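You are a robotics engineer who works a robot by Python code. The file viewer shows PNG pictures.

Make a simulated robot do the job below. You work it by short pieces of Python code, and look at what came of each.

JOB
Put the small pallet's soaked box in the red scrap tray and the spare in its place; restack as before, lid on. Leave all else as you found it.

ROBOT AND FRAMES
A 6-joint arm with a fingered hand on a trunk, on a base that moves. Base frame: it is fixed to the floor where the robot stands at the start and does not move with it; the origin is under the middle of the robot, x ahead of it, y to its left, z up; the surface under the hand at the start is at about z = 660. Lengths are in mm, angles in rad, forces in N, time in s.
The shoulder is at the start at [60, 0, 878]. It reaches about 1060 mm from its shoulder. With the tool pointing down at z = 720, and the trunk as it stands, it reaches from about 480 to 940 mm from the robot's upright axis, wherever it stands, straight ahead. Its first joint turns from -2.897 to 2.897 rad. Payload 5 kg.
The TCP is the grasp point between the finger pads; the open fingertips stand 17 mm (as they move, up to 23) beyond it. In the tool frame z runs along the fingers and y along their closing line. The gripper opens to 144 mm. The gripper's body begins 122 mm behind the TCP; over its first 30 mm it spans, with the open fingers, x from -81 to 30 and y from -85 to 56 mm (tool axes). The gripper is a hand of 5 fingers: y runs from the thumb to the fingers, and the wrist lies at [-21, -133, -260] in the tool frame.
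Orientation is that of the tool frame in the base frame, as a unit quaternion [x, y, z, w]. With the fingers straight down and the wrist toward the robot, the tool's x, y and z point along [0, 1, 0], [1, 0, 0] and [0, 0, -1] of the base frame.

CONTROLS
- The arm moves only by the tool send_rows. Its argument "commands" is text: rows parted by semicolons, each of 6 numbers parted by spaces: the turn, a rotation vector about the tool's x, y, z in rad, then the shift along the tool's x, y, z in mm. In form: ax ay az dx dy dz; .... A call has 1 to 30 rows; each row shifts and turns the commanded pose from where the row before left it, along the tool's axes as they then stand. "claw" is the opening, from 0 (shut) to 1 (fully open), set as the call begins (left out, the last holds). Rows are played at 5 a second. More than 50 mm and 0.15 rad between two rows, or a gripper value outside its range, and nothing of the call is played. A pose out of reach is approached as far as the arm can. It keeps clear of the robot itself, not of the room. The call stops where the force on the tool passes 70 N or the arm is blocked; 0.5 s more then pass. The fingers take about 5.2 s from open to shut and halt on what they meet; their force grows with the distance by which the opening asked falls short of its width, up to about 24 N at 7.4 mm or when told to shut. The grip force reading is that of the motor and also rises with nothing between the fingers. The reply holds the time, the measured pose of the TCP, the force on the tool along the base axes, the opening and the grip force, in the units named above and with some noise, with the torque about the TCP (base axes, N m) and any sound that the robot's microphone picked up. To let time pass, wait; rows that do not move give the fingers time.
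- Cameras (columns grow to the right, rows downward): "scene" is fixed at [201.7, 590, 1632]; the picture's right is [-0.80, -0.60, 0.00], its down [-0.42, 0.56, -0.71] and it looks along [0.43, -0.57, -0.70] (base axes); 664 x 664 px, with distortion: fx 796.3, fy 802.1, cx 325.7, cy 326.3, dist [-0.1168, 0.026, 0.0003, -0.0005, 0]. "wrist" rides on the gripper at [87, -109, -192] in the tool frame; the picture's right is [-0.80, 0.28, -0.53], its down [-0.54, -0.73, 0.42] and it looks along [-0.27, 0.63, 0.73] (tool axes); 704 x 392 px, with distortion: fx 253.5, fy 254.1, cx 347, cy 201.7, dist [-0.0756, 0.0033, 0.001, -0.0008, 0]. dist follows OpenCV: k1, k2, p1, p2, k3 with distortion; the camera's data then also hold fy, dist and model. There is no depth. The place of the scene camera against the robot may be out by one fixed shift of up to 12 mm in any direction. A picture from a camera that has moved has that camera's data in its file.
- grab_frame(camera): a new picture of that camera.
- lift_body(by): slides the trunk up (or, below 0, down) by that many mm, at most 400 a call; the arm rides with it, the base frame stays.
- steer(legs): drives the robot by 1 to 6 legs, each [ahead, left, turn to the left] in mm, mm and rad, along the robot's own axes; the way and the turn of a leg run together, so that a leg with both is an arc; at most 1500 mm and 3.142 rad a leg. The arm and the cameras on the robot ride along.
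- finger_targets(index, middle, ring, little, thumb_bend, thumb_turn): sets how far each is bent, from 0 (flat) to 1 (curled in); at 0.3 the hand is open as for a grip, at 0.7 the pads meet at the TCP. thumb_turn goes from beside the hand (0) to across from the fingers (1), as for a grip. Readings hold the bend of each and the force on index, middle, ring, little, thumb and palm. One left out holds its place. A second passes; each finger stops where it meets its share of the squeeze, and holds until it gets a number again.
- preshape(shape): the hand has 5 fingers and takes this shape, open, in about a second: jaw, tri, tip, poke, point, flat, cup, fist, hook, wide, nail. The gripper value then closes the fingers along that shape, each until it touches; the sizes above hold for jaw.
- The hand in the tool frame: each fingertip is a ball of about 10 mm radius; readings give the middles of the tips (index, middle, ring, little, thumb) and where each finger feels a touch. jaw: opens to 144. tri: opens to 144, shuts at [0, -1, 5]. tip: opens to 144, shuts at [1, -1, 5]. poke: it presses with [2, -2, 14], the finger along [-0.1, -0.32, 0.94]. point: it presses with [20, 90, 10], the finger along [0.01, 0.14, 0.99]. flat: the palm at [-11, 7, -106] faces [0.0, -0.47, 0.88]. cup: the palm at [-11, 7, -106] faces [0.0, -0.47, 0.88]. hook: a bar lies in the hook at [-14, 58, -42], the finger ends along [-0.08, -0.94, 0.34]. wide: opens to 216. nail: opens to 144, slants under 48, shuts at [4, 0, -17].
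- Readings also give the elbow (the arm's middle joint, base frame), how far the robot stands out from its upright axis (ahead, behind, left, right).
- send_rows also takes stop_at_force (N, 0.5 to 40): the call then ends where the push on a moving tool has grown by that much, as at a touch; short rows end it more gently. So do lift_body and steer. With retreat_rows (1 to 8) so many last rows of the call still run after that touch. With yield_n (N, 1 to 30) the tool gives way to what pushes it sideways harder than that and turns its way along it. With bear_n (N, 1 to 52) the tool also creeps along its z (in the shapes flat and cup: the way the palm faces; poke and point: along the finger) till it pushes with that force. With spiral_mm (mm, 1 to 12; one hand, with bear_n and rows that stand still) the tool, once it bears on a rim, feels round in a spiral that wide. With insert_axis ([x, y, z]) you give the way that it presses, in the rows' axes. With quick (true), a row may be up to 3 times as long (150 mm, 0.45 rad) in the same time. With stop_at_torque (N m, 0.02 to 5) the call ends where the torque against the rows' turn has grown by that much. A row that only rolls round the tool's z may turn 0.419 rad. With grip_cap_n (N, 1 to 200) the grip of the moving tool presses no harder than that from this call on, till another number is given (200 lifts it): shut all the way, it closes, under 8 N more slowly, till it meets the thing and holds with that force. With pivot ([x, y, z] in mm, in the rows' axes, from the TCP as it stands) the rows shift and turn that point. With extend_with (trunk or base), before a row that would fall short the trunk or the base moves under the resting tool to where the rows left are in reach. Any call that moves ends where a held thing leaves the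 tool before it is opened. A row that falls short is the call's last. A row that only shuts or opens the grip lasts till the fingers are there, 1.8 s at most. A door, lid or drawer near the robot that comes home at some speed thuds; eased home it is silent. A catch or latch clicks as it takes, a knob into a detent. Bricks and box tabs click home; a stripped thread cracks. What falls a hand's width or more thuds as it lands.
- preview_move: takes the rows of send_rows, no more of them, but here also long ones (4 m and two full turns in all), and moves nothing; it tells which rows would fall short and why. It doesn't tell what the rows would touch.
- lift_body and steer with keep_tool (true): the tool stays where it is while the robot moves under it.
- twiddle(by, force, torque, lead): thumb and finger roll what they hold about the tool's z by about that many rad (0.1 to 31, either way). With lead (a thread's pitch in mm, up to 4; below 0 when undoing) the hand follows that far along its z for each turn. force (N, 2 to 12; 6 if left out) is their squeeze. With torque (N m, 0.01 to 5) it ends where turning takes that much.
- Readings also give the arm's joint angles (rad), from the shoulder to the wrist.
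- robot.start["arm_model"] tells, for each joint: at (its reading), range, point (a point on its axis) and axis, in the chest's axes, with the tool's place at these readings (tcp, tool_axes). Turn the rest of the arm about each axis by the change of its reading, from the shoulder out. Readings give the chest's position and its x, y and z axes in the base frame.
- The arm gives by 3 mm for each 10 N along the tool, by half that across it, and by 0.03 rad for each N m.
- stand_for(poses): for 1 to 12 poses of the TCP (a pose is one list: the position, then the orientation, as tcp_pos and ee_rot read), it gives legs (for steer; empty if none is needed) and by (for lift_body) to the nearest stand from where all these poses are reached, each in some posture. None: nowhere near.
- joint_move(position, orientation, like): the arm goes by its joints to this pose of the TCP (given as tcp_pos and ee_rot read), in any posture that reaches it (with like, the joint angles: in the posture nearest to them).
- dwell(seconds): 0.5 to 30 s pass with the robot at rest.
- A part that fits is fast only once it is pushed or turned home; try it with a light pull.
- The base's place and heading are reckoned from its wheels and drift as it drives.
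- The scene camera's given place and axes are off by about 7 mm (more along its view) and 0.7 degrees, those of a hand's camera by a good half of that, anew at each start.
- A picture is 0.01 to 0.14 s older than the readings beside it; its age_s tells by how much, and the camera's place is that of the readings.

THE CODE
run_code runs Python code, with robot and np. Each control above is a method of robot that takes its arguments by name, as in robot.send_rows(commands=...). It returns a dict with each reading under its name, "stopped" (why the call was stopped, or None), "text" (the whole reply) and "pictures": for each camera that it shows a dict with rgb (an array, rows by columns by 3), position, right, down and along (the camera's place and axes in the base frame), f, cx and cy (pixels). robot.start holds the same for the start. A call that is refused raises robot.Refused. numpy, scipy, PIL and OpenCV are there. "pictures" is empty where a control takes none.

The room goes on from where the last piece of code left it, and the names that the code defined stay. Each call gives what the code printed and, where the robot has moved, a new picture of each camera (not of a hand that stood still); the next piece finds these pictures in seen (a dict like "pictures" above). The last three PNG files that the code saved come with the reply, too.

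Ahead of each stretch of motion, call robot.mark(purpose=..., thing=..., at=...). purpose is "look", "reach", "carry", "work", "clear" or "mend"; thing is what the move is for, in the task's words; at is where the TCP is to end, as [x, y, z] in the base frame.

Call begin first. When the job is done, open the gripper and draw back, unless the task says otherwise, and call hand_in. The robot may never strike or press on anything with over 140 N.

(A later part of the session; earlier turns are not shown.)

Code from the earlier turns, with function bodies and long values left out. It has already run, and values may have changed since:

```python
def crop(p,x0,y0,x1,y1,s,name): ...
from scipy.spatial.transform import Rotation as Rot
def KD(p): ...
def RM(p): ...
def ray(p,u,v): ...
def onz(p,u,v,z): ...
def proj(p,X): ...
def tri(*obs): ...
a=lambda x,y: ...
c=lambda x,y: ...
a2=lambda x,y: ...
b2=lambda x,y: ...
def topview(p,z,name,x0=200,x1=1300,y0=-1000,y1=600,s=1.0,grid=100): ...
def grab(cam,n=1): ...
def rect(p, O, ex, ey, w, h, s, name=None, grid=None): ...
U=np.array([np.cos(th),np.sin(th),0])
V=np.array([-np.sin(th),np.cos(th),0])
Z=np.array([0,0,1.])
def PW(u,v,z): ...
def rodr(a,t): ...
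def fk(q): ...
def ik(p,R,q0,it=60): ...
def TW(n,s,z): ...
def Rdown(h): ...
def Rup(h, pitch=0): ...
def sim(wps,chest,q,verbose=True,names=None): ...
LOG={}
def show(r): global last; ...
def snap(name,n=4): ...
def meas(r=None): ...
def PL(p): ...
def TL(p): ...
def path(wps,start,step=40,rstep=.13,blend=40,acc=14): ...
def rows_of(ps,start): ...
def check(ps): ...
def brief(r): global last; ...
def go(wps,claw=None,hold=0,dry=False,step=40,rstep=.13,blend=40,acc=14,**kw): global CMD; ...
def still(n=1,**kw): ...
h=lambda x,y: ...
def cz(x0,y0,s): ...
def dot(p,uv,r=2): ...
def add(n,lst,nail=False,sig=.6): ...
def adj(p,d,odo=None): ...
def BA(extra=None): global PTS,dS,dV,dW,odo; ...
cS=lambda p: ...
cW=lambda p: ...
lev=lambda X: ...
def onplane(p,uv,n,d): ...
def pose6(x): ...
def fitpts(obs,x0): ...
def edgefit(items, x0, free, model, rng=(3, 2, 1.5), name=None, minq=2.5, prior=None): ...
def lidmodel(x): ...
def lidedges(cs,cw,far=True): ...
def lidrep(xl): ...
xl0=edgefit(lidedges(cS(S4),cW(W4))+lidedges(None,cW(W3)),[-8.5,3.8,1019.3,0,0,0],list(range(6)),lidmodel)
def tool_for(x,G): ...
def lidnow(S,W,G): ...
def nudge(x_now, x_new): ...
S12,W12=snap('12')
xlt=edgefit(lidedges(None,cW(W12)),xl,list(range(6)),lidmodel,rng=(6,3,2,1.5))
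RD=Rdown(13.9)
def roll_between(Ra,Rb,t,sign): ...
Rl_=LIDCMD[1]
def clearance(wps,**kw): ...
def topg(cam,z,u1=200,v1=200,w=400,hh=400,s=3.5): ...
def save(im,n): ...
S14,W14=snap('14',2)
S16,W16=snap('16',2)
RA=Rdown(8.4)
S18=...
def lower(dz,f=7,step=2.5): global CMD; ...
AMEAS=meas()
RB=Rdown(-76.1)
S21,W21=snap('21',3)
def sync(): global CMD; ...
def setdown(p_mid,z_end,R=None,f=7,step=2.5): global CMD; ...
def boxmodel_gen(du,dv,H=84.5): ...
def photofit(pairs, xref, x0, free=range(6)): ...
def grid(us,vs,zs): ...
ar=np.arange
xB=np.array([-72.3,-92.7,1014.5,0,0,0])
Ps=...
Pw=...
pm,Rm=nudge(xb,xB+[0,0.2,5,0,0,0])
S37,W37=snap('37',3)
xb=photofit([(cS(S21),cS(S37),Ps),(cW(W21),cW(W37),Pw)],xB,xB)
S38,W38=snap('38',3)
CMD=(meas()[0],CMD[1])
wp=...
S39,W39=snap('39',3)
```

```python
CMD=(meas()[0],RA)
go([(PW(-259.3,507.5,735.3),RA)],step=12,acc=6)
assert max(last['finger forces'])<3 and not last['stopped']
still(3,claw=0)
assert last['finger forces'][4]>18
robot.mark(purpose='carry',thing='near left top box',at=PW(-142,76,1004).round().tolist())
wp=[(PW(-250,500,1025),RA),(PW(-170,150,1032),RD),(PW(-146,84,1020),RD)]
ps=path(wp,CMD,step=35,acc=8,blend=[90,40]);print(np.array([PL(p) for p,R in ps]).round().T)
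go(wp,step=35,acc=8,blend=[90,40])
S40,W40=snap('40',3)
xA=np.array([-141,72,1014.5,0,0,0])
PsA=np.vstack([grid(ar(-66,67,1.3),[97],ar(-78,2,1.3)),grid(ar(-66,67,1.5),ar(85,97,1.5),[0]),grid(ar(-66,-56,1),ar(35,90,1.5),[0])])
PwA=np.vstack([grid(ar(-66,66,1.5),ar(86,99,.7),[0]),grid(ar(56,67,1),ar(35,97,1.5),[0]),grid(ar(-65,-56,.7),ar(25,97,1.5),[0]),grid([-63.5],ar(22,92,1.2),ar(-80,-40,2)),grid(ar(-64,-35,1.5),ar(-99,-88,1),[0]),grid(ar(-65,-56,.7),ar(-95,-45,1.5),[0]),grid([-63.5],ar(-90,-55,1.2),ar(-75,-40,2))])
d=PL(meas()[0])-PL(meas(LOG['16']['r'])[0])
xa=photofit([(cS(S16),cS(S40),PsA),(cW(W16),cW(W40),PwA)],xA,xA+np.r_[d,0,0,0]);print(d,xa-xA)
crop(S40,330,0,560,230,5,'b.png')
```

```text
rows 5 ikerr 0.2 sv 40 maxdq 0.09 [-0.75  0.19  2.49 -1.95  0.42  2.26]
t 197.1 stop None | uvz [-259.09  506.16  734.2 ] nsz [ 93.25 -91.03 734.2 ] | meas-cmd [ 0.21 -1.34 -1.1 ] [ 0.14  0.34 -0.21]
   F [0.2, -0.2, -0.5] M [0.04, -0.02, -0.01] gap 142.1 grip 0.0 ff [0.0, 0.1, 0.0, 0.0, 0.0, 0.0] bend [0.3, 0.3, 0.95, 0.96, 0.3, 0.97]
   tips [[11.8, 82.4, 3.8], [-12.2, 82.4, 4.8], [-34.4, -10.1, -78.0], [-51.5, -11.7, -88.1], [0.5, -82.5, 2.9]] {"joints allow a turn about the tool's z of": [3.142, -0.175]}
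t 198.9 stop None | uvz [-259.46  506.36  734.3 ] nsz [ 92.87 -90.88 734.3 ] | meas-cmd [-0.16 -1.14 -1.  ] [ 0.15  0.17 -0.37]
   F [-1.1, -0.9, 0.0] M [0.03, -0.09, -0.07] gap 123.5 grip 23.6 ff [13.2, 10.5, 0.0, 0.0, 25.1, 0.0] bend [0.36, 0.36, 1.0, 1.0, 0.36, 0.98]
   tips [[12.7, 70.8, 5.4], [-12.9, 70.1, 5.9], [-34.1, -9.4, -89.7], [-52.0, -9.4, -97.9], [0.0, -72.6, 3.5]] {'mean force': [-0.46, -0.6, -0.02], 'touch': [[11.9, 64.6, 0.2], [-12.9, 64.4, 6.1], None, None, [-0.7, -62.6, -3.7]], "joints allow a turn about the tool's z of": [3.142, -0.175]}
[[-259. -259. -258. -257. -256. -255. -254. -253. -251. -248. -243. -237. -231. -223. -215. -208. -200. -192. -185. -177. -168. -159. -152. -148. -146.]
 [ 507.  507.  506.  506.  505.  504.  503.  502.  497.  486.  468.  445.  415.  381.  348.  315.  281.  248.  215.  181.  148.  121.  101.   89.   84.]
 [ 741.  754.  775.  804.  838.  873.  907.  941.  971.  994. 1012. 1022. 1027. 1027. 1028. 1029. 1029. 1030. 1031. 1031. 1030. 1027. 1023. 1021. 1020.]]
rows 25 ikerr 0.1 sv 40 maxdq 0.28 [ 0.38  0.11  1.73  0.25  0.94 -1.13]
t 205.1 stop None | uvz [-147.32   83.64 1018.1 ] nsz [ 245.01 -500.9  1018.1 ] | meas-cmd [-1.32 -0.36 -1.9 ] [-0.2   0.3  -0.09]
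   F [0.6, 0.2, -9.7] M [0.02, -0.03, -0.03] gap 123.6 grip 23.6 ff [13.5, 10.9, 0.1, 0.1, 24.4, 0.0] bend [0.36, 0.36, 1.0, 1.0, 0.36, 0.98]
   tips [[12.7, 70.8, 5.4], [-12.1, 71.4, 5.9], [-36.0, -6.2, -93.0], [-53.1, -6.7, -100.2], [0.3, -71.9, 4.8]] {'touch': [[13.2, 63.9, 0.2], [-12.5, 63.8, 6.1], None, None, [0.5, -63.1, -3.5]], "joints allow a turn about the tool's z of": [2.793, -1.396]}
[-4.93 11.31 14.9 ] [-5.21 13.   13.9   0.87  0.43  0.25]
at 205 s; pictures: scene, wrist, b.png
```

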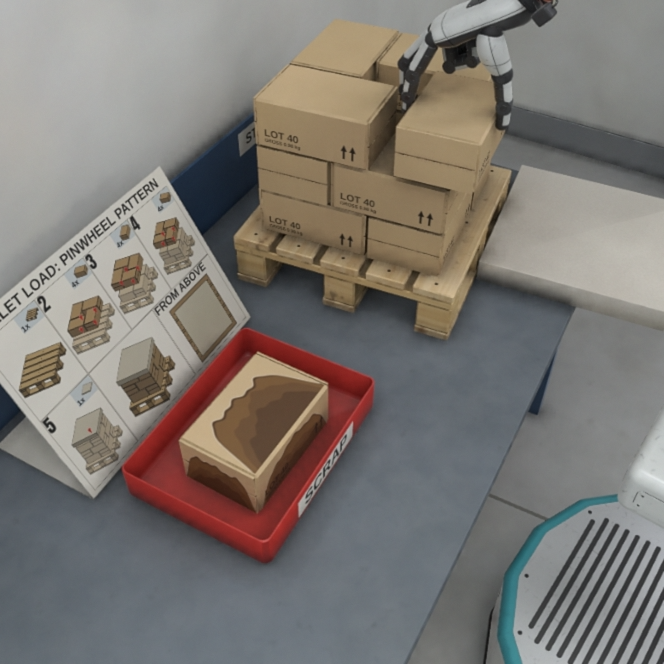

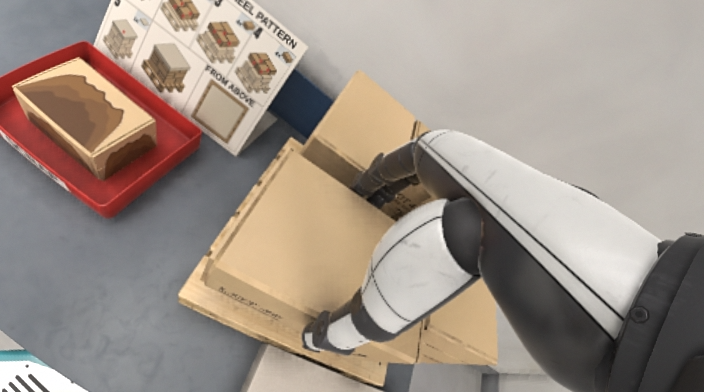

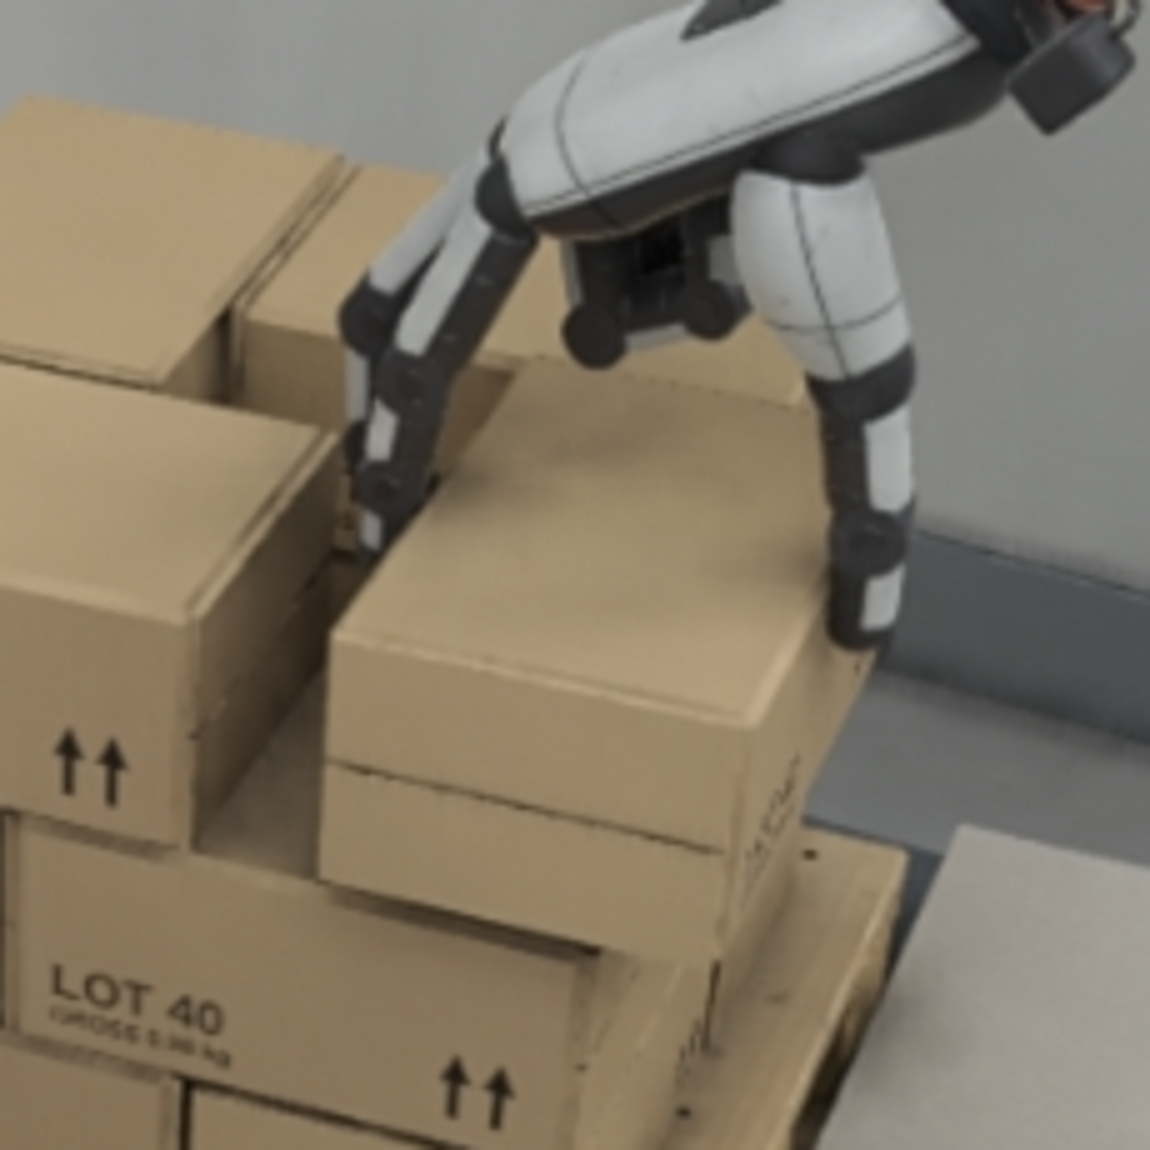

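```python
pm,Rm=nudge(xa,xA+[0,2.5,5,0.4,0,0])
go([(pm,Rm)],step=5,acc=3,rstep=.02)
r=lower(14,f=8,step=1.5)
assert r['stopped']
robot.mark(purpose='reach',thing='near left top box',at=PW(-141,13,1005).round().tolist())
CMD=(meas()[0],CMD[1])
go([(CMD[0]-1.0*Z,CMD[1])],claw=1,hold=3)
CMD=(meas()[0],CMD[1])
go([(PW(-141.3,60,1005.5),RD),(PW(-141.3,13,1005.5),RD)],step=16,acc=7)
assert max(last['finger forces'])<3 and not last['stopped']
still(3,claw=0)
S41,W41=snap('41',3)
save(np.vstack([topg(cW(W14),1014,u1=-10,hh=180),topg(cW(W41),1014,u1=-10,hh=220)]),'a.png')
xA0=np.array([-107,70,1014.5,0,0,0])
xa=photofit([(cS(S12),cS(S41),PsA)],xA0,xA0+[-36,6,0,0,0,0],[0,1,3]);print(xa-xA0)
xa=photofit([(cS(S12),cS(S41),PsA),(cW(W14),cW(W41),PwA[PwA[:,1]>40])],xA0,xA0+[-36,6,0,0,0,0],[0,1,3]);print(xa-xA0)
```

```text
rows 5 ikerr 0.0 sv 99 maxdq 0.01 [ 0.39  0.13  1.74  0.28  0.91 -1.14]
t 206.2 stop None | uvz [-142.25   73.32 1009.4 ] nsz [ 251.04 -510.69 1009.4 ] | meas-cmd [-1.52 -0.14 -1.7 ] [ 0.15  0.32 -0.19]
   F [-0.2, 0.5, -10.4] M [-0.02, 0.04, 0.02] gap 123.6 grip 24.4 ff [13.5, 10.9, 0.0, 0.1, 24.4, 0.0] bend [0.36, 0.36, 1.0, 1.0, 0.36, 0.98]
   tips [[12.7, 70.8, 5.4], [-12.1, 71.4, 5.9], [-36.0, -6.2, -93.0], [-53.1, -6.7, -100.2], [0.3, -71.9, 4.8]] {'touch': [[13.1, 64.5, 0.4], [-12.6, 63.6, 6.1], None, None, [0.0, -63.0, -3.6]], "joints allow a turn about the tool's z of": [2.793, -1.396]}
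rows 10 ikerr 0.0 sv 97 maxdq 0.01 [ 0.39  0.14  1.76  0.3   0.88 -1.15]
t 208.3 stop stopped in row 8: the force on the tool changed by as much as was asked; the commanded pose now lies on the row's line, as far along as the tool got | uvz [-140.56   73.93 1004.2 ] nsz [ 252.67 -509.92 1004.2 ] | meas-cmd [0.18 0.47 7.1 ] [ 0.15  0.32 -0.19]
   F [0.3, 0.5, -6.4] M [-0.03, -0.01, -0.02] gap 123.6 grip 23.3 ff [13.4, 11.2, 0.1, 0.0, 24.0, 0.0] bend [0.36, 0.36, 1.0, 1.0, 0.36, 0.98]
   tips [[12.7, 70.8, 5.4], [-12.1, 71.4, 5.9], [-36.0, -6.2, -93.0], [-53.1, -6.7, -100.2], [-1.0, -71.7, 4.9]] {'touch': [[12.6, 63.8, 0.1], [-12.2, 64.7, 6.3], None, None, [0.1, -63.2, -3.7]], "joints allow a turn about the tool's z of": [2.793, -1.396], 'stopped in row 8': "the force on the tool changed by as much as was asked; the commanded pose now lies on the row's line, as far along as the tool got"}
rows 4 ikerr 0.0 sv 98 maxdq 0.01 [ 0.39  0.13  1.75  0.29  0.89 -1.14]
t 209.6 stop None | uvz [-142.16   73.3  1003.8 ] nsz [ 251.14 -510.7  1003.8 ] | meas-cmd [-1.6  -0.63  0.6 ] [ 0.01  0.14 -0.03]
   F [0.8, -0.2, 0.4] M [0.02, -0.05, 0.0] gap 143.9 grip 0.2 ff [0.6, 0.0, 0.1, 0.0, 0.0, 0.0] bend [0.3, 0.3, 0.97, 0.99, 0.31, 0.97]
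   tips [[12.2, 81.7, 5.0], [-12.2, 82.2, 6.5], [-35.7, -10.6, -83.9], [-53.8, -10.4, -92.1], [0.6, -83.2, 2.7]] {'mean force': [0.78, 0.03, 0.25], 'touch': [[12.8, 66.4, -10.7], None, None, None, None], "joints allow a turn about the tool's z of": [2.793, -1.396]}
rows 6 ikerr 0.2 sv 99 maxdq 0.03 [ 0.48  0.25  1.6   0.29  1.   -1.26]
t 211.2 stop None | uvz [-140.39   12.59 1004.  ] nsz [ 258.72 -570.95 1004.  ] | meas-cmd [ 0.91 -0.41 -1.5 ] [0.39 0.13 0.07]
   F [0.1, -0.4, 0.0] M [-0.01, 0.02, 0.0] gap 137.4 grip 0.0 ff [0.1, 0.0, 0.0, 0.0, 0.1, 0.0] bend [0.3, 0.3, 0.95, 0.96, 0.32, 0.97]
   tips [[11.4, 81.9, 3.4], [-12.2, 82.2, 6.5], [-35.1, -10.0, -79.5], [-51.2, -11.9, -88.4], [0.6, -83.2, 2.7]] {"joints allow a turn about the tool's z of": [2.618, -1.396]}
t 213.3 stop None | uvz [-139.44   12.67 1004.7 ] nsz [ 259.65 -570.79 1004.7 ] | meas-cmd [ 1.86 -0.33 -0.8 ] [0.23 0.11 0.07]
   F [0.2, -0.6, 1.8] M [-0.03, 0.03, 0.03] gap 128.1 grip 24.4 ff [12.9, 11.3, 0.0, 0.0, 24.4, 0.0] bend [0.36, 0.36, 1.0, 1.0, 0.32, 0.98]
   tips [[13.1, 71.0, 5.8], [-13.1, 70.1, 6.7], [-35.1, -8.6, -90.8], [-52.2, -8.7, -98.0], [-0.4, -76.0, 5.9]] {'mean force': [-0.61, -0.55, 1.02], 'touch': [[13.4, 62.9, 0.7], [-12.0, 62.9, 6.2], None, None, [0.8, -63.7, -9.5]], "joints allow a turn about the tool's z of": [2.618, -1.396]}
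[-34.44   3.94   0.    -0.78   0.     0.  ]
[-32.55   3.34   0.    -0.47   0.     0.  ]
at 213 s; pictures: scene, wrist, a.png
```

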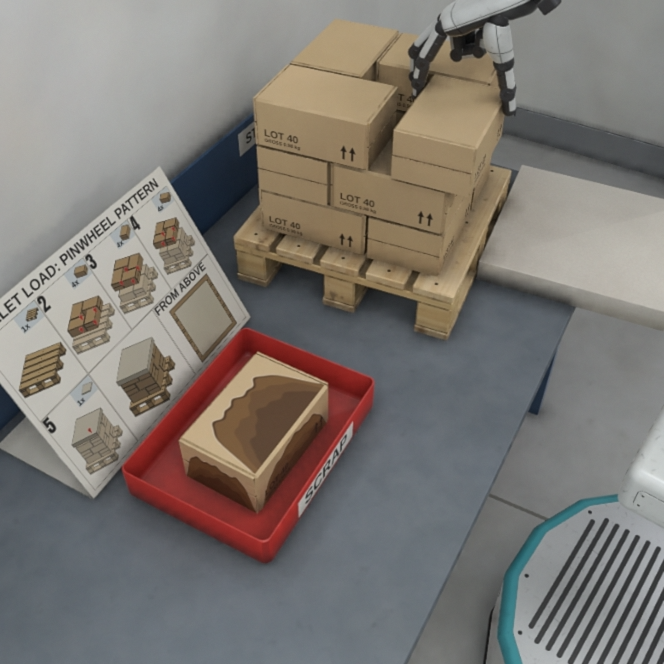

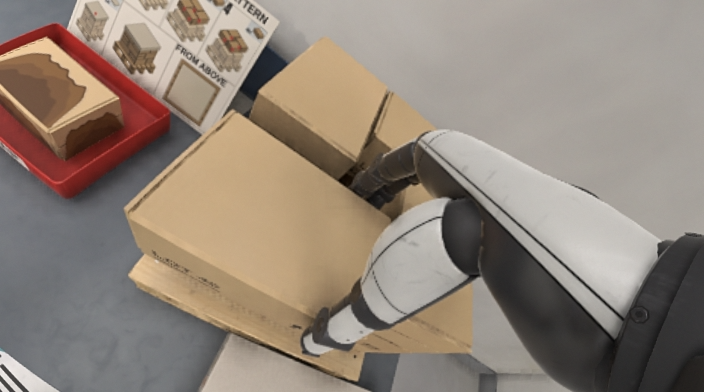

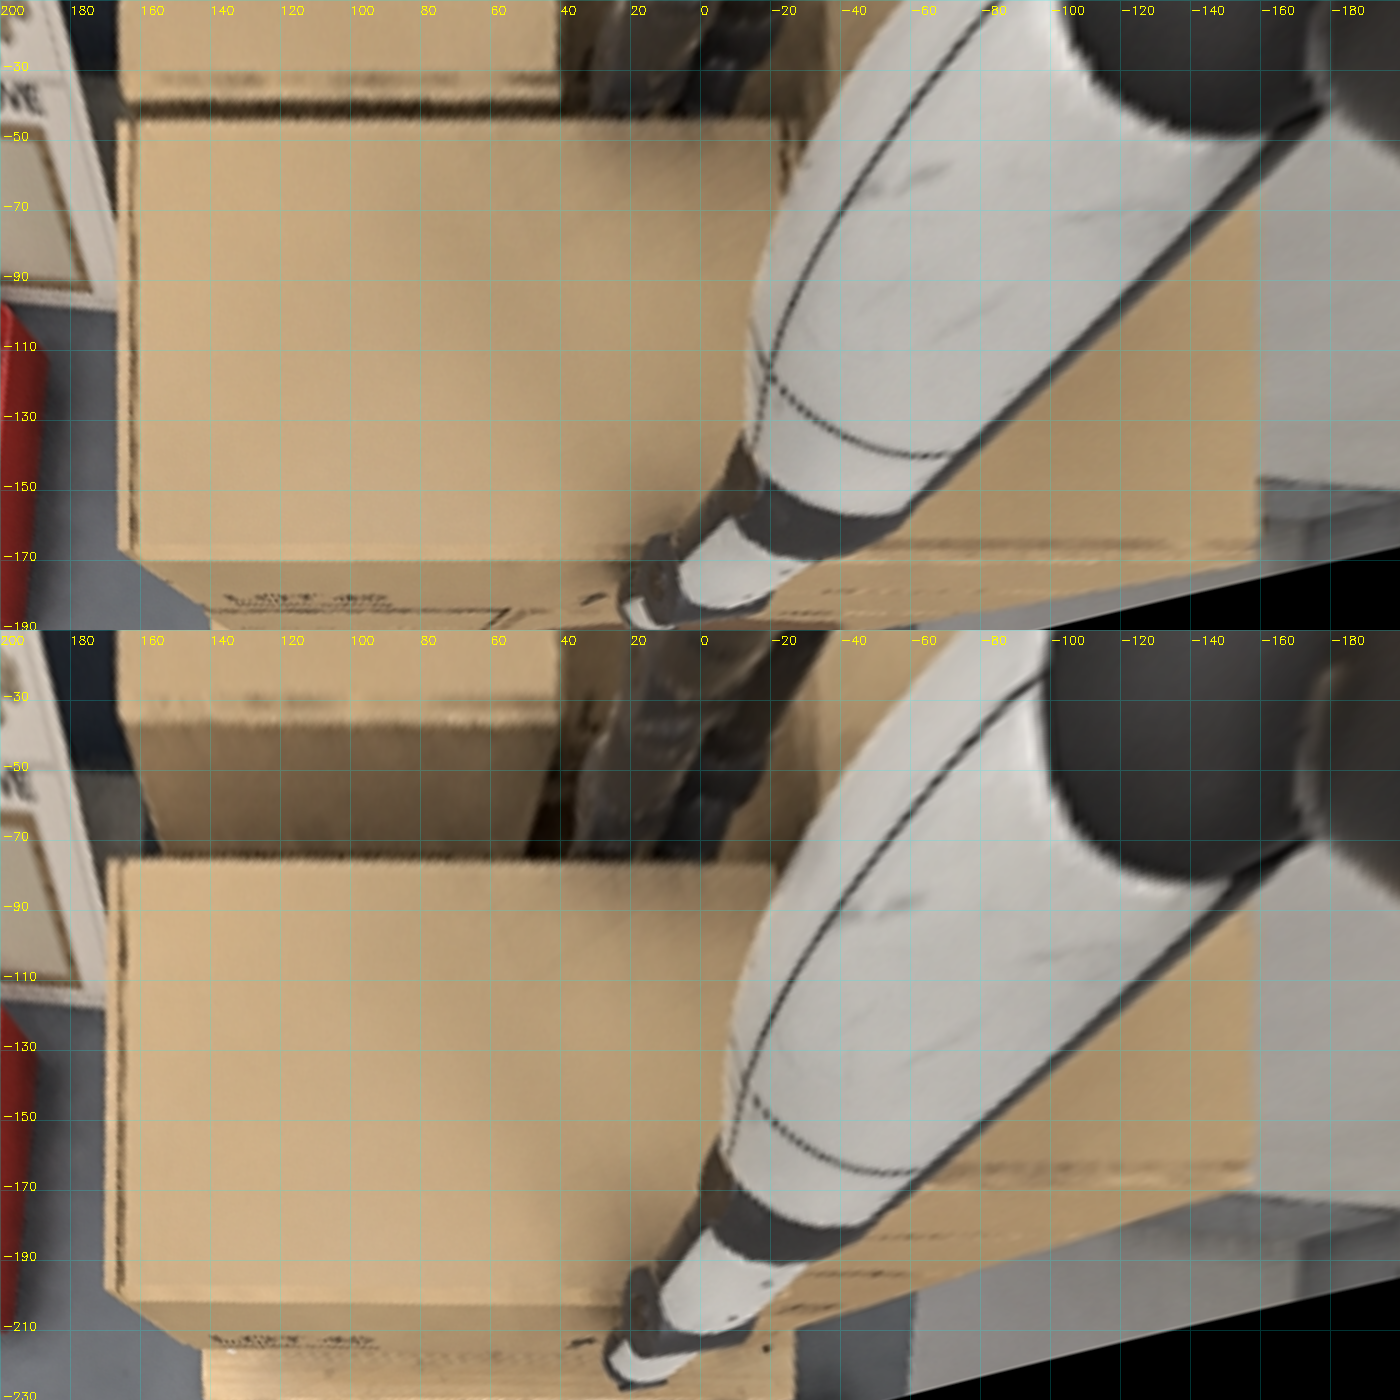

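```python
robot.mark(purpose='work',thing='near left top box',at=PW(-105,9,1005).round().tolist())
go([(CMD[0]+31*U-1.5*V+1.3*Z,RD),(CMD[0]+37*U-4*V+1.3*Z,RD)],step=7,acc=2.5,blend=3,hold=1)
S42,W42=snap('42',3)
save(np.vstack([topg(cW(W14),1014,u1=-10,hh=180),topg(cW(W42),1014,u1=-10,hh=180)]),'a.png')
print(photofit([(cS(S12),cS(S42),PsA)],xA0,xA0,[0,1,3])-xA0)
```

```text
rows 9 ikerr 0.1 sv 99 maxdq 0.02 [ 0.44  0.33  1.48  0.25  1.01 -1.2 ]
t 215.3 stop None | uvz [-103.97    9.45 1005.6 ] nsz [ 295.27 -570.59 1005.6 ] | meas-cmd [ 0.33  0.45 -1.2 ] [ 0.41 -0.03  0.48]
   F [-4.2, 0.9, 0.7] M [0.04, -0.11, 0.27] gap 127.5 grip 24.2 ff [11.2, 10.2, 0.0, 0.0, 25.4, 0.0] bend [0.37, 0.37, 1.0, 1.0, 0.33, 0.98]
   tips [[13.4, 69.7, 5.5], [-13.1, 70.1, 6.7], [-35.8, -5.8, -93.3], [-52.4, -7.1, -99.9], [0.0, -76.0, 4.6]] {'touch': [[13.0, 61.5, 1.3], [-10.8, 62.8, 6.1], None, None, [0.5, -64.9, -10.1]], "joints allow a turn about the tool's z of": [2.443, -1.222]}
[-0.09  0.26  0.    0.1   0.    0.  ]
at 215 s; pictures: scene, wrist, a.png
```

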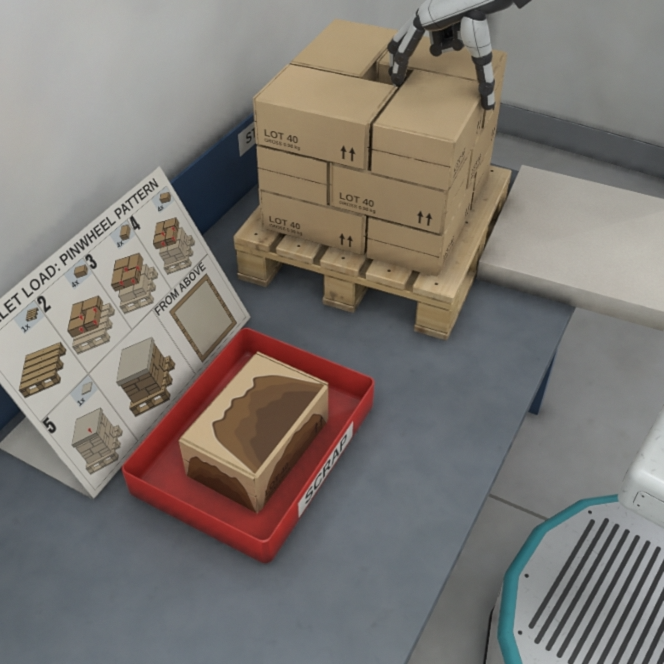

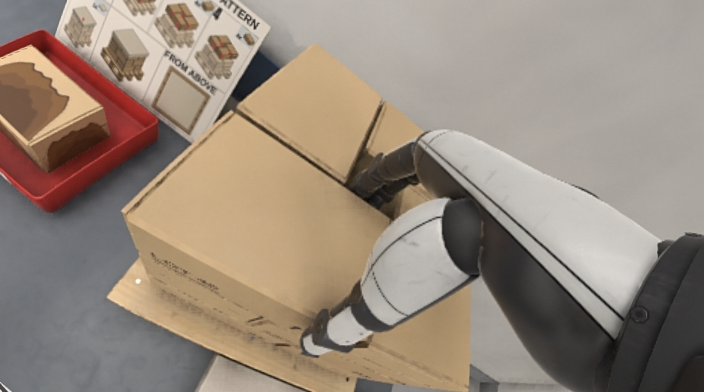

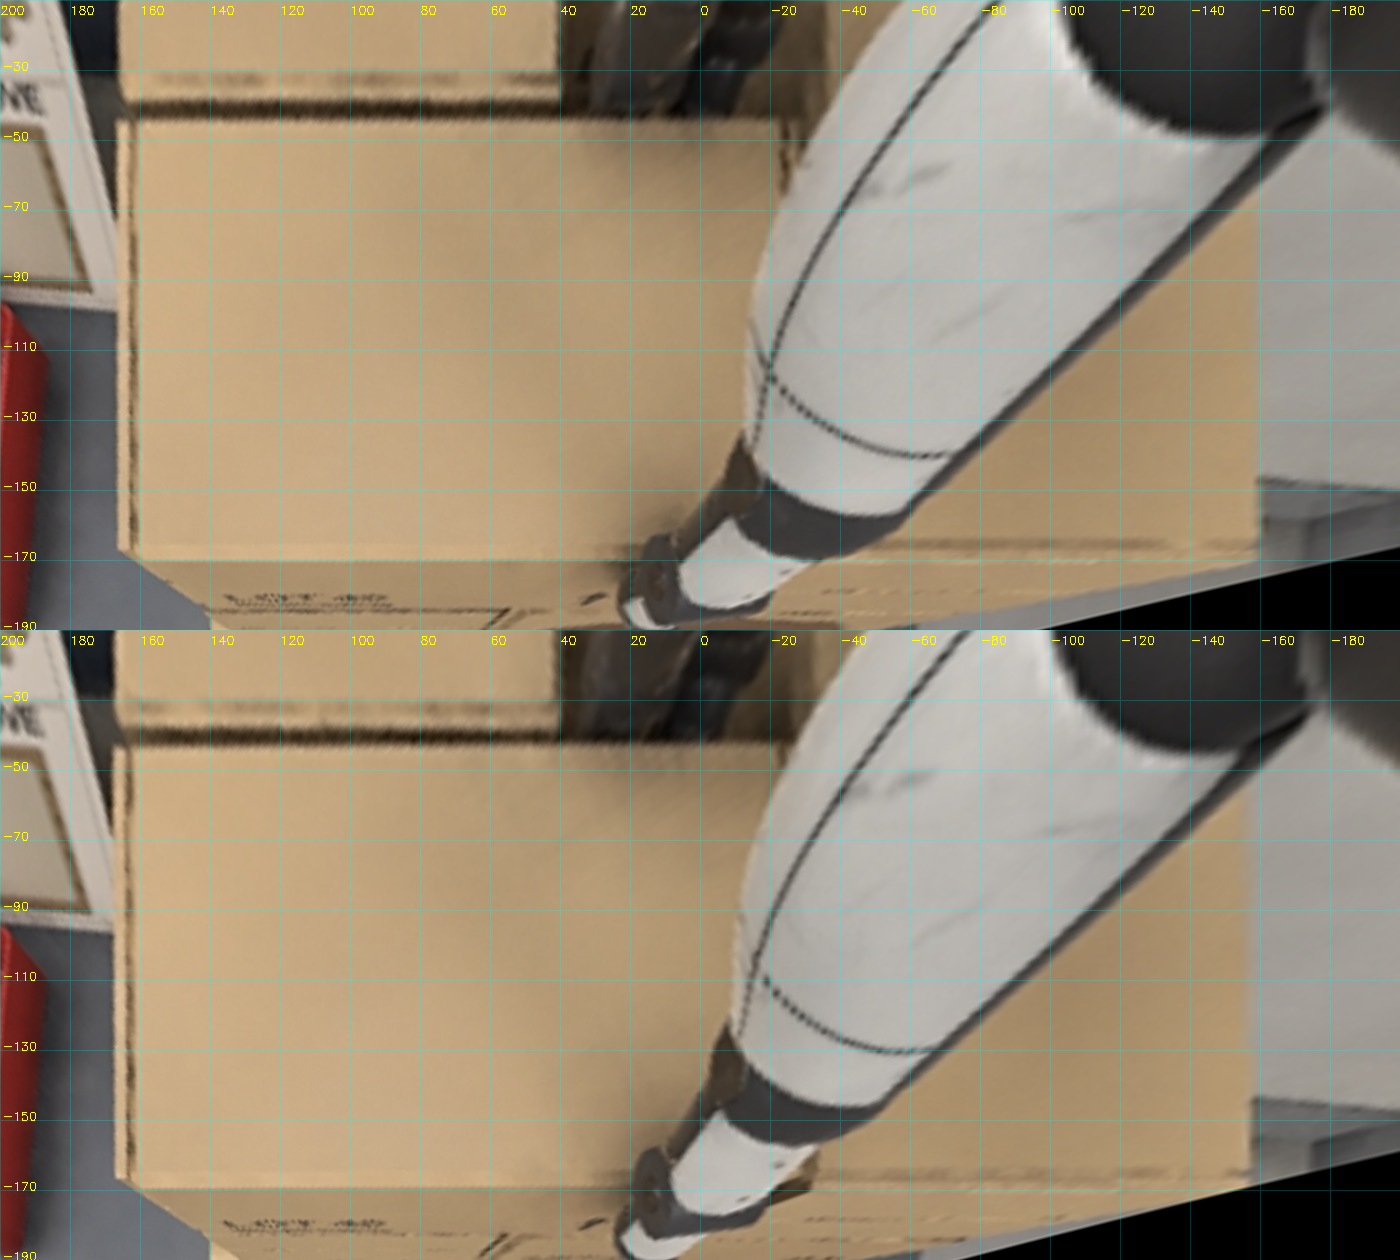

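```python
robot.mark(purpose='clear',thing='near left top box',at=PW(-106,9,1052).round().tolist())
go([(CMD[0]-1.0*U,RD)],claw=1,hold=2)
go([(CMD[0]+44*Z,RD)],step=20,acc=12)
CMD=(meas()[0],RD)
robot.mark(purpose='reach',thing='lid',at=PW(-560,-142,688).round().tolist())
RG=rodr(V,np.radians(-1.2))@Rl_
OB={'stack':([-173,-157,660],[155,174,1017]),'lid':([-555,-312,660],[-211,30,706])}
wp=[(PW(-230,-15,1092),roll_between(RG,RD,.9,-1)),(PW(-450,-85,1000),roll_between(RG,RD,.5,-1)),(PW(-612,-140,765),roll_between(RG,RD,.03,-1)),(PW(-610,-142,690),RG),(PW(-585,-142,689),RG)]
clearance(wp,rstep=.148,step=48,blend=[50,60,30,15])
go(wp,claw=64/144,rstep=.148,step=48,acc=12,blend=[50,60,30,15])
S43,W43=snap('43',3)
xl=edgefit(lidedges(None,cW(W43)),xlt,list(range(6)),lidmodel,rng=(6,3,2,1.5));print(xl,xlt);lidrep(xl)
print(photofit([(cS(S12),cS(S43),PsA)],xA0,xA0,[0,1,3])-xA0)
save(np.hstack([topg(cS(S12),1014.5,s=2),topg(cS(S43),1014.5,s=2)]),'a.png')
```

```text
rows 3 ikerr 0.0 sv 99 maxdq 0.02 [ 0.44  0.33  1.49  0.25  1.01 -1.2 ]
t 216.4 stop None | uvz [-104.7     9.02 1006.4 ] nsz [ 294.58 -571.09 1006.4 ] | meas-cmd [ 0.6   0.02 -0.4 ] [ 0.32  0.04 -0.09]
   F [0.3, 0.1, -0.8] M [0.0, 0.01, 0.0] gap 136.1 grip 0.0 ff [0.1, 0.0, 0.0, 0.0, 0.1, 0.0] bend [0.32, 0.3, 1.0, 1.0, 0.33, 0.97]
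   tips [[13.6, 78.4, 6.2], [-12.5, 81.7, 6.1], [-35.9, -9.1, -88.6], [-53.0, -9.9, -95.9], [-0.1, -81.9, 2.7]] {'mean force': [-0.17, 0.14, -0.32], "joints allow a turn about the tool's z of": [2.443, -1.222]}
rows 4 ikerr 0.1 sv 97 maxdq 0.04 [ 0.44  0.32  1.4   0.18  1.12 -1.17]
t 217.8 stop None | uvz [-105.26   11.73 1050.  ] nsz [ 293.76 -568.45 1050.  ] | meas-cmd [ 0.04  2.73 -0.8 ] [ 0.32  0.04 -0.09]
   F [-1.0, -0.3, 0.3] M [-0.01, 0.0, 0.04] gap 137.2 grip 0.1 ff [0.1, 0.0, 0.1, 0.1, 0.0, 0.0] bend [0.31, 0.3, 0.95, 0.96, 0.33, 0.97]
   tips [[11.6, 79.2, 5.7], [-12.5, 81.7, 6.1], [-35.2, -9.8, -78.3], [-52.1, -11.2, -88.3], [0.4, -82.9, 2.4]] {"joints allow a turn about the tool's z of": [2.269, -1.047]}
stack [ 19  33  45  46  39  47  66  92 122 154 186 216 243 266 289 312 335 353 365 377 391 404 406 390]
lid [333 348 363 360 345 330 315 299 282 266 250 230 205 177 149 121  94  67  44  33  37  53  59  56]
rows 27 ikerr 0.1 sv 98 maxdq 0.10 [1.62 0.78 1.93 0.61 1.07 0.25]
t 224.6 stop None | uvz [-585.55 -144.05  688.6 ] nsz [-169.38 -769.55  688.6 ] | meas-cmd [-0.55 -2.05 -0.4 ] [ 0.17  0.07 -0.29]
   F [-0.4, -0.5, 0.3] M [-0.02, -0.03, -0.02] gap 62.6 grip 0.1 ff [0.0, 0.0, 0.0, 0.0, 0.1, 0.0] bend [0.52, 0.52, 0.95, 0.96, 0.53, 1.0]
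   tips [[11.5, 42.4, 5.9], [-12.3, 41.7, 6.2], [-35.2, -9.8, -78.3], [-51.7, -12.2, -86.9], [-0.2, -43.2, 4.8]] {"joints allow a turn about the tool's z of": [1.745, -2.269]}
edges [('NR-FR', 14, -0.16), ('FR-FL', 14, 0.03), ('FL-NL', 12, -0.06), ('NR-NL', 14, 0.27), ('NRb-NLb', 14, -0.22), ('NR-NRb', 14, -0.07)]
[-383.53 -142.59  705.65   -0.05   -0.18    0.24] [-384.39 -142.17  705.16   -0.07   -0.22    0.1 ]
0 tip in lid [-35.52 -12.73 -59.22] touch None
1 tip in lid [-35.01  11.06 -58.34] touch None
4 tip in lid [-18.04  -1.97  24.71] touch None
[ 0.    0.65  0.   -0.1   0.    0.  ]
at 225 s; pictures: scene, wrist, a.png
```

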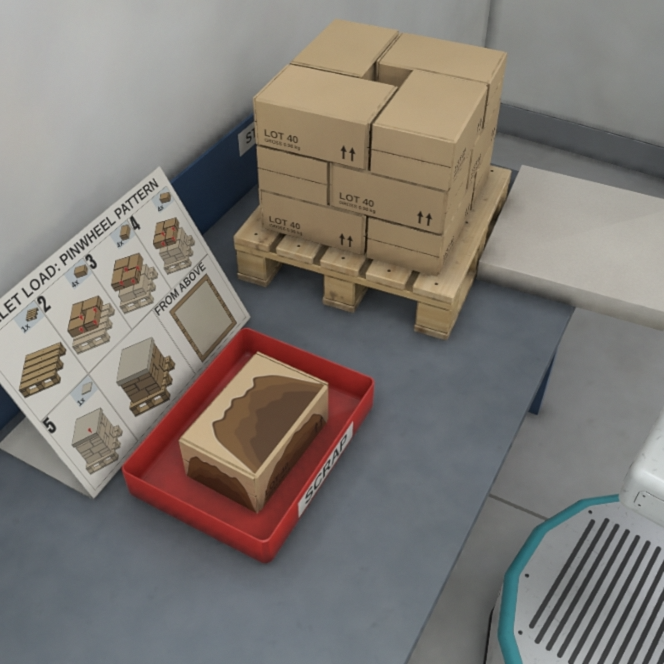

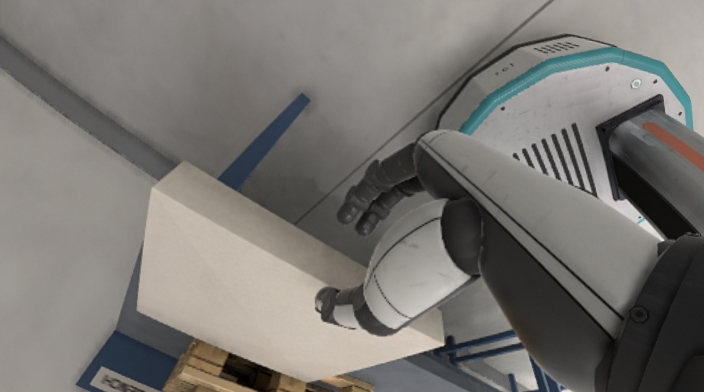

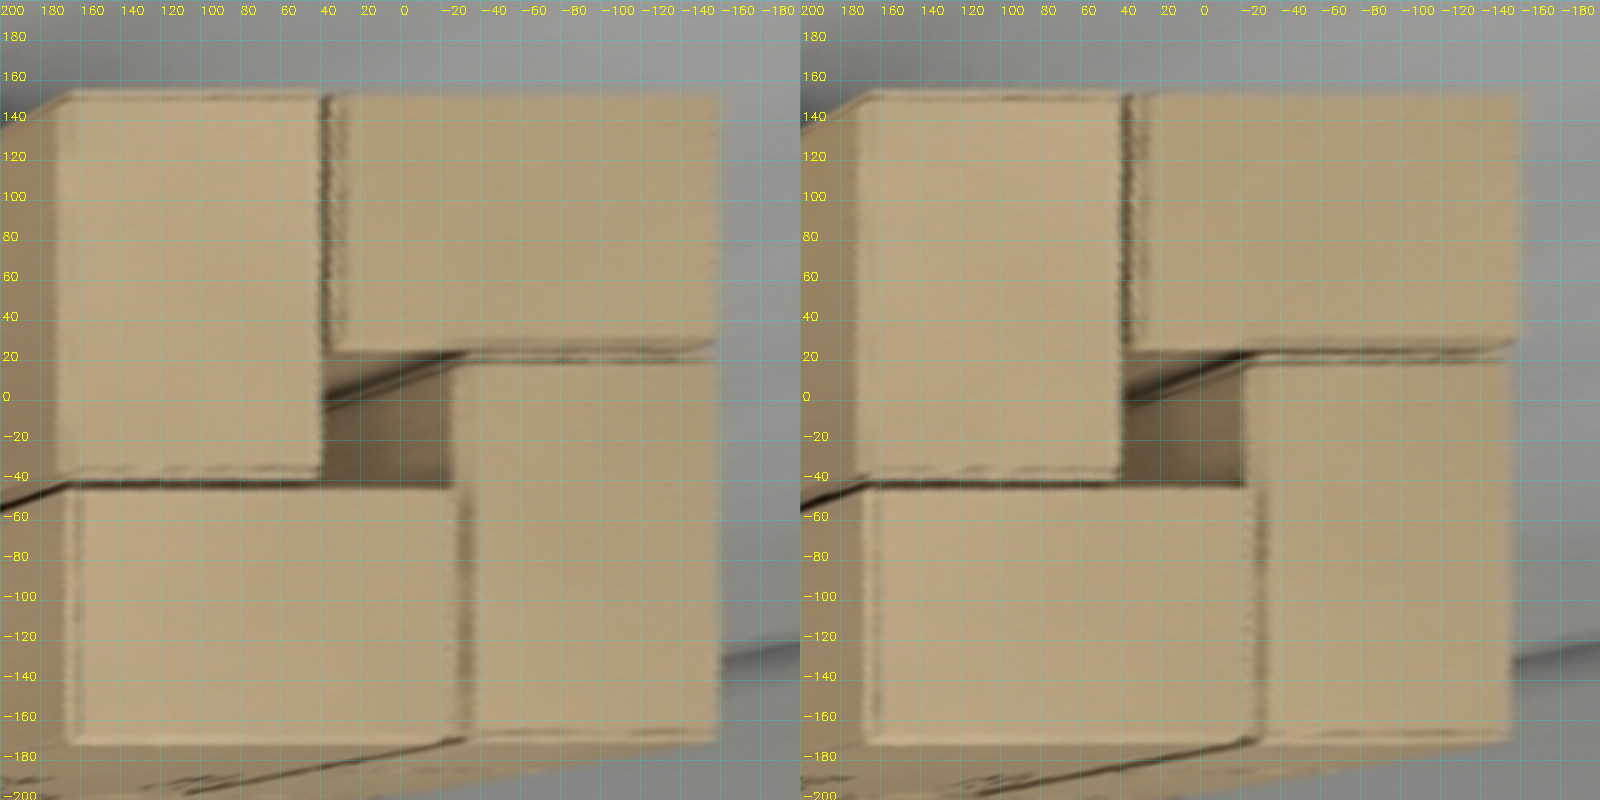

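```python
go([(CMD[0]+26.3*U+1.3*V+.3*Z,RG)],step=8,acc=4)
S44,W44=snap('44',4)
xl=edgefit(lidedges(None,cW(W44)),xlt,list(range(6)),lidmodel,rng=(6,3,2,1.5));print(xl);lidrep(xl)
```

```text
rows 5 ikerr 0.1 sv 110 maxdq 0.02 [1.56 0.77 1.96 0.67 1.04 0.27]
t 225.9 stop None | uvz [-558.22 -143.5   689.7 ] nsz [-142.23 -766.38  689.7 ] | meas-cmd [ 0.48 -2.8   0.4 ] [ 0.18  0.08 -0.17]
   F [-1.1, 0.6, -0.1] M [0.0, -0.01, -0.01] gap 62.6 grip 0.0 ff [0.0, 0.0, 0.1, 0.0, 0.0, 0.1] bend [0.52, 0.52, 0.95, 0.96, 0.53, 1.0]
   tips [[11.5, 42.4, 5.9], [-12.3, 41.7, 6.2], [-35.2, -9.8, -78.3], [-51.7, -12.2, -86.9], [-0.2, -43.2, 4.8]] {"joints allow a turn about the tool's z of": [1.92, -2.269]}
edges [('NR-FR', 14, -0.19), ('FR-FL', 14, 0.09), ('FL-NL', 14, -0.09), ('NR-NL', 14, 0.32), ('NRb-NLb', 14, -0.18), ('NR-NRb', 14, -0.09)]
[-382.17 -142.21  705.     -0.05   -0.32    0.14]
0 tip in lid [ -9.66 -12.46 -57.13] touch None
1 tip in lid [ -9.21  11.33 -56.21] touch None
4 tip in lid [ 8.01 -1.82 26.78] touch None
at 226 s; pictures: scene, wrist
```

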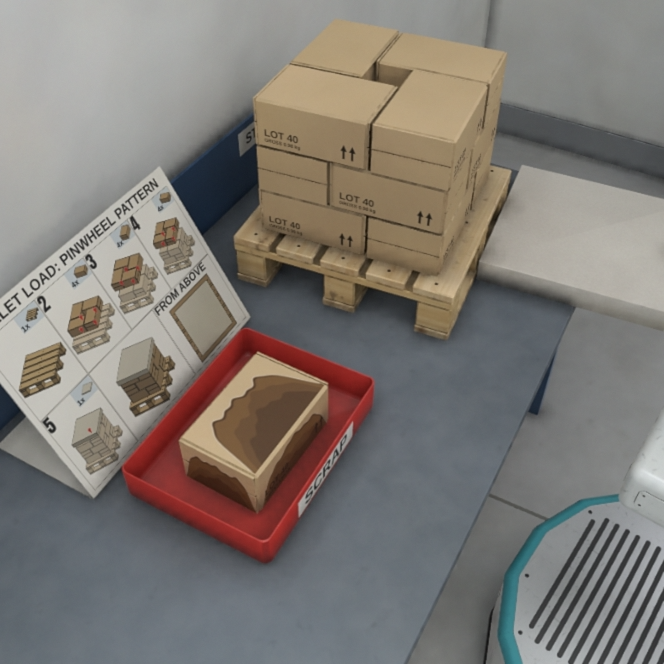

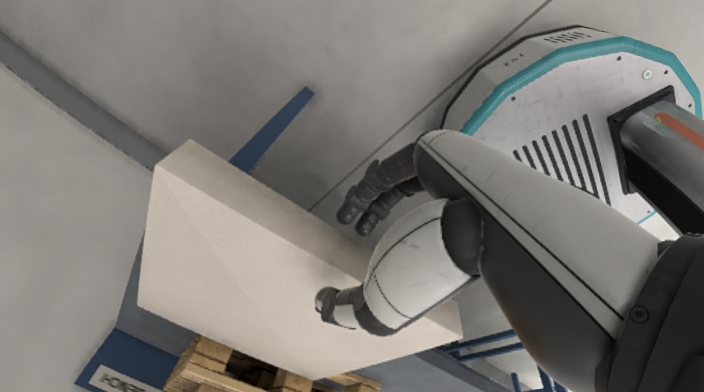

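```python
mp=[];mr=[]
for k,L in LOG.items():
    p,R=meas(L['r']);mp.append(R.T@(L['W']['position']-p));mr.append(R.T@RM(L['W']).T)
MP=np.mean(mp,0);MR=Rot.from_matrix(mr).mean().as_matrix();print(MP,np.std(mp,0))
def fixW(W,r):
    p,R=meas(r);q=dict(W);q['position']=p+R@MP;q['right'],q['down'],q['along']=(R@MR).T;return cW(q)
def inhand(name,x0):
    global last
    keep=last;L=LOG[name];last=L['r']
    x=edgefit(lidedges(None,fixW(L['W'],last)),x0,list(range(6)),lidmodel,rng=(8,4,2,1.5));print(name,x);G=lidrep(x);print('  tcp in lid',-G[1].T@G[0]+[170,0,0]);last=keep;return x,G
inhand('10',xlt);inhand('12',xlt);inhand('44',xlt);inhand('5',xl0);inhand('8',[-15,0,1083,0,0,0]);
```

```text
[  87.4  -108.84 -191.2 ] [0.78 0.87 1.15]
edges [('NR-FR', 14, -0.21), ('FR-FL', 14, 0.08), ('FL-NL', 14, -0.07), ('NR-NL', 14, 0.22), ('NRb-NLb', 14, -0.17), ('NR-NRb', 14, -0.08)]
10 [-384.42 -141.31  705.87    0.02    0.15    0.18]
0 tip in lid [ -8.   -11.41 -41.75] touch [  1.46 -15.16 -43.14]
1 tip in lid [ -7.58  13.   -42.3 ] touch [  2.41  10.05 -43.19]
4 tip in lid [ 3.29 -0.78  8.11] touch [3.17 0.32 0.34]
  tcp in lid [ -7.09  -0.22 -16.23]
edges [('NR-FR', 14, -0.09), ('FR-FL', 14, 0.03), ('FL-NL', 13, -0.05), ('NR-NL', 14, 0.22), ('NRb-NLb', 14, -0.17), ('NR-NRb', 14, -0.07)]
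12 [-384.64 -142.03  704.95    0.     -0.25    0.2 ]
0 tip in lid [-11.18 -12.47 -58.66] touch None
1 tip in lid [-12.71  11.62 -58.35] touch None
4 tip in lid [ 7.77 -1.02 23.61] touch None
  tcp in lid [ -7.65  -0.64 -15.98]
edges [('NR-FR', 14, -0.19), ('FR-FL', 14, 0.09), ('FL-NL', 14, -0.09), ('NR-NL', 14, 0.32), ('NRb-NLb', 14, -0.18), ('NR-NRb', 14, -0.09)]
44 [-382.11 -143.04  705.     -0.03   -0.25    0.23]
0 tip in lid [ -9.67 -11.63 -57.31] touch None
1 tip in lid [ -9.2   12.16 -56.43] touch None
4 tip in lid [ 7.92 -0.87 26.6 ] touch None
  tcp in lid [ -6.18  -0.6  -14.52]
edges [('NR-FR', 14, -0.33), ('FR-FL', 14, 0.24), ('FL-NL', 12, -0.29), ('NR-NL', 14, 0.36), ('NRb-NLb', 14, -0.35), ('NR-NRb', 14, -0.1)]
5 [  -6.45    2.02 1018.84   -0.03   -0.26    0.34]
0 tip in lid [ -5.29 -11.9  -60.15] touch None
1 tip in lid [ -4.87  14.   -59.97] touch [  7.28  19.01 -59.36]
4 tip in lid [ 3.75  1.08 22.37] touch None
  tcp in lid [ -5.57   1.09 -18.65]
edges [('NR-FR', 14, -0.21), ('FR-FL', 14, 0.12), ('FL-NL', 11, -0.15), ('NR-NL', 14, 0.22), ('NRb-NLb', 14, -0.15), ('NR-NRb', 14, -0.11)]
8 [ -14.93   -0.45 1083.13   -0.35   -0.2     1.2 ]
0 tip in lid [ -8.59 -10.84 -40.52] touch [  1.2  -15.39 -42.72]
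1 tip in lid [ -7.39  13.49 -41.74] touch [  2.01   9.62 -42.58]
4 tip in lid [ 2.22 -0.78  7.92] touch [ 1.84 -0.41 -0.32]
  tcp in lid [ -7.51   0.11 -14.91]
at 226 s; pictures: none, as the robot has not moved
```

```python
go([(CMD[0]+1.5*U-.7*Z,RG)],claw=0,hold=8)
S45,W45=snap('45',3)
xl,G45=inhand('45',xlt)
crop(W45,130,100,480,392,3,'b.png')
```

```text
rows 9 ikerr 0.0 sv 109 maxdq 0.01 [1.56 0.77 1.96 0.68 1.04 0.27]
t 228.2 stop None | uvz [-559.85 -143.41  689.5 ] nsz [-143.86 -766.44  689.5 ] | meas-cmd [-2.65 -2.71  0.9 ] [0.11 0.36 0.01]
   F [-1.1, -1.1, -0.7] M [-0.06, 0.19, 0.1] gap 33.2 grip 24.2 ff [7.1, 15.0, 0.0, 0.1, 19.1, 0.0] bend [0.61, 0.58, 1.0, 1.0, 0.62, 1.0]
   tips [[12.1, 26.6, 5.2], [-12.8, 31.3, 6.3], [-35.1, -9.0, -91.0], [-52.1, -9.1, -97.6], [-0.3, -23.2, 2.9]] {'mean force': [-0.53, -0.19, -0.04], 'touch': [[17.4, 27.0, 17.7], [-8.4, 28.2, 16.7], None, None, [-0.2, -15.1, 5.7]], "joints allow a turn about the tool's z of": [1.92, -2.269]}
edges [('NR-FR', 14, -0.2), ('FR-FL', 14, 0.08), ('FL-NL', 14, -0.06), ('NR-NL', 14, 0.29), ('NRb-NLb', 14, -0.19), ('NR-NRb', 14, -0.12)]
45 [-382.66 -142.16  709.05    0.06   -1.99   -0.37]
0 tip in lid [ -9.43 -12.49 -40.7 ] touch [  2.56 -17.71 -44.35]
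1 tip in lid [ -9.56  12.5  -44.99] touch [  1.28   8.1  -44.7 ]
4 tip in lid [ 0.9  -1.14  8.33] touch [ 1.57 -1.06 -0.22]
  tcp in lid [ -7.76  -0.98 -13.39]
at 228 s; pictures: scene, wrist, b.png
```

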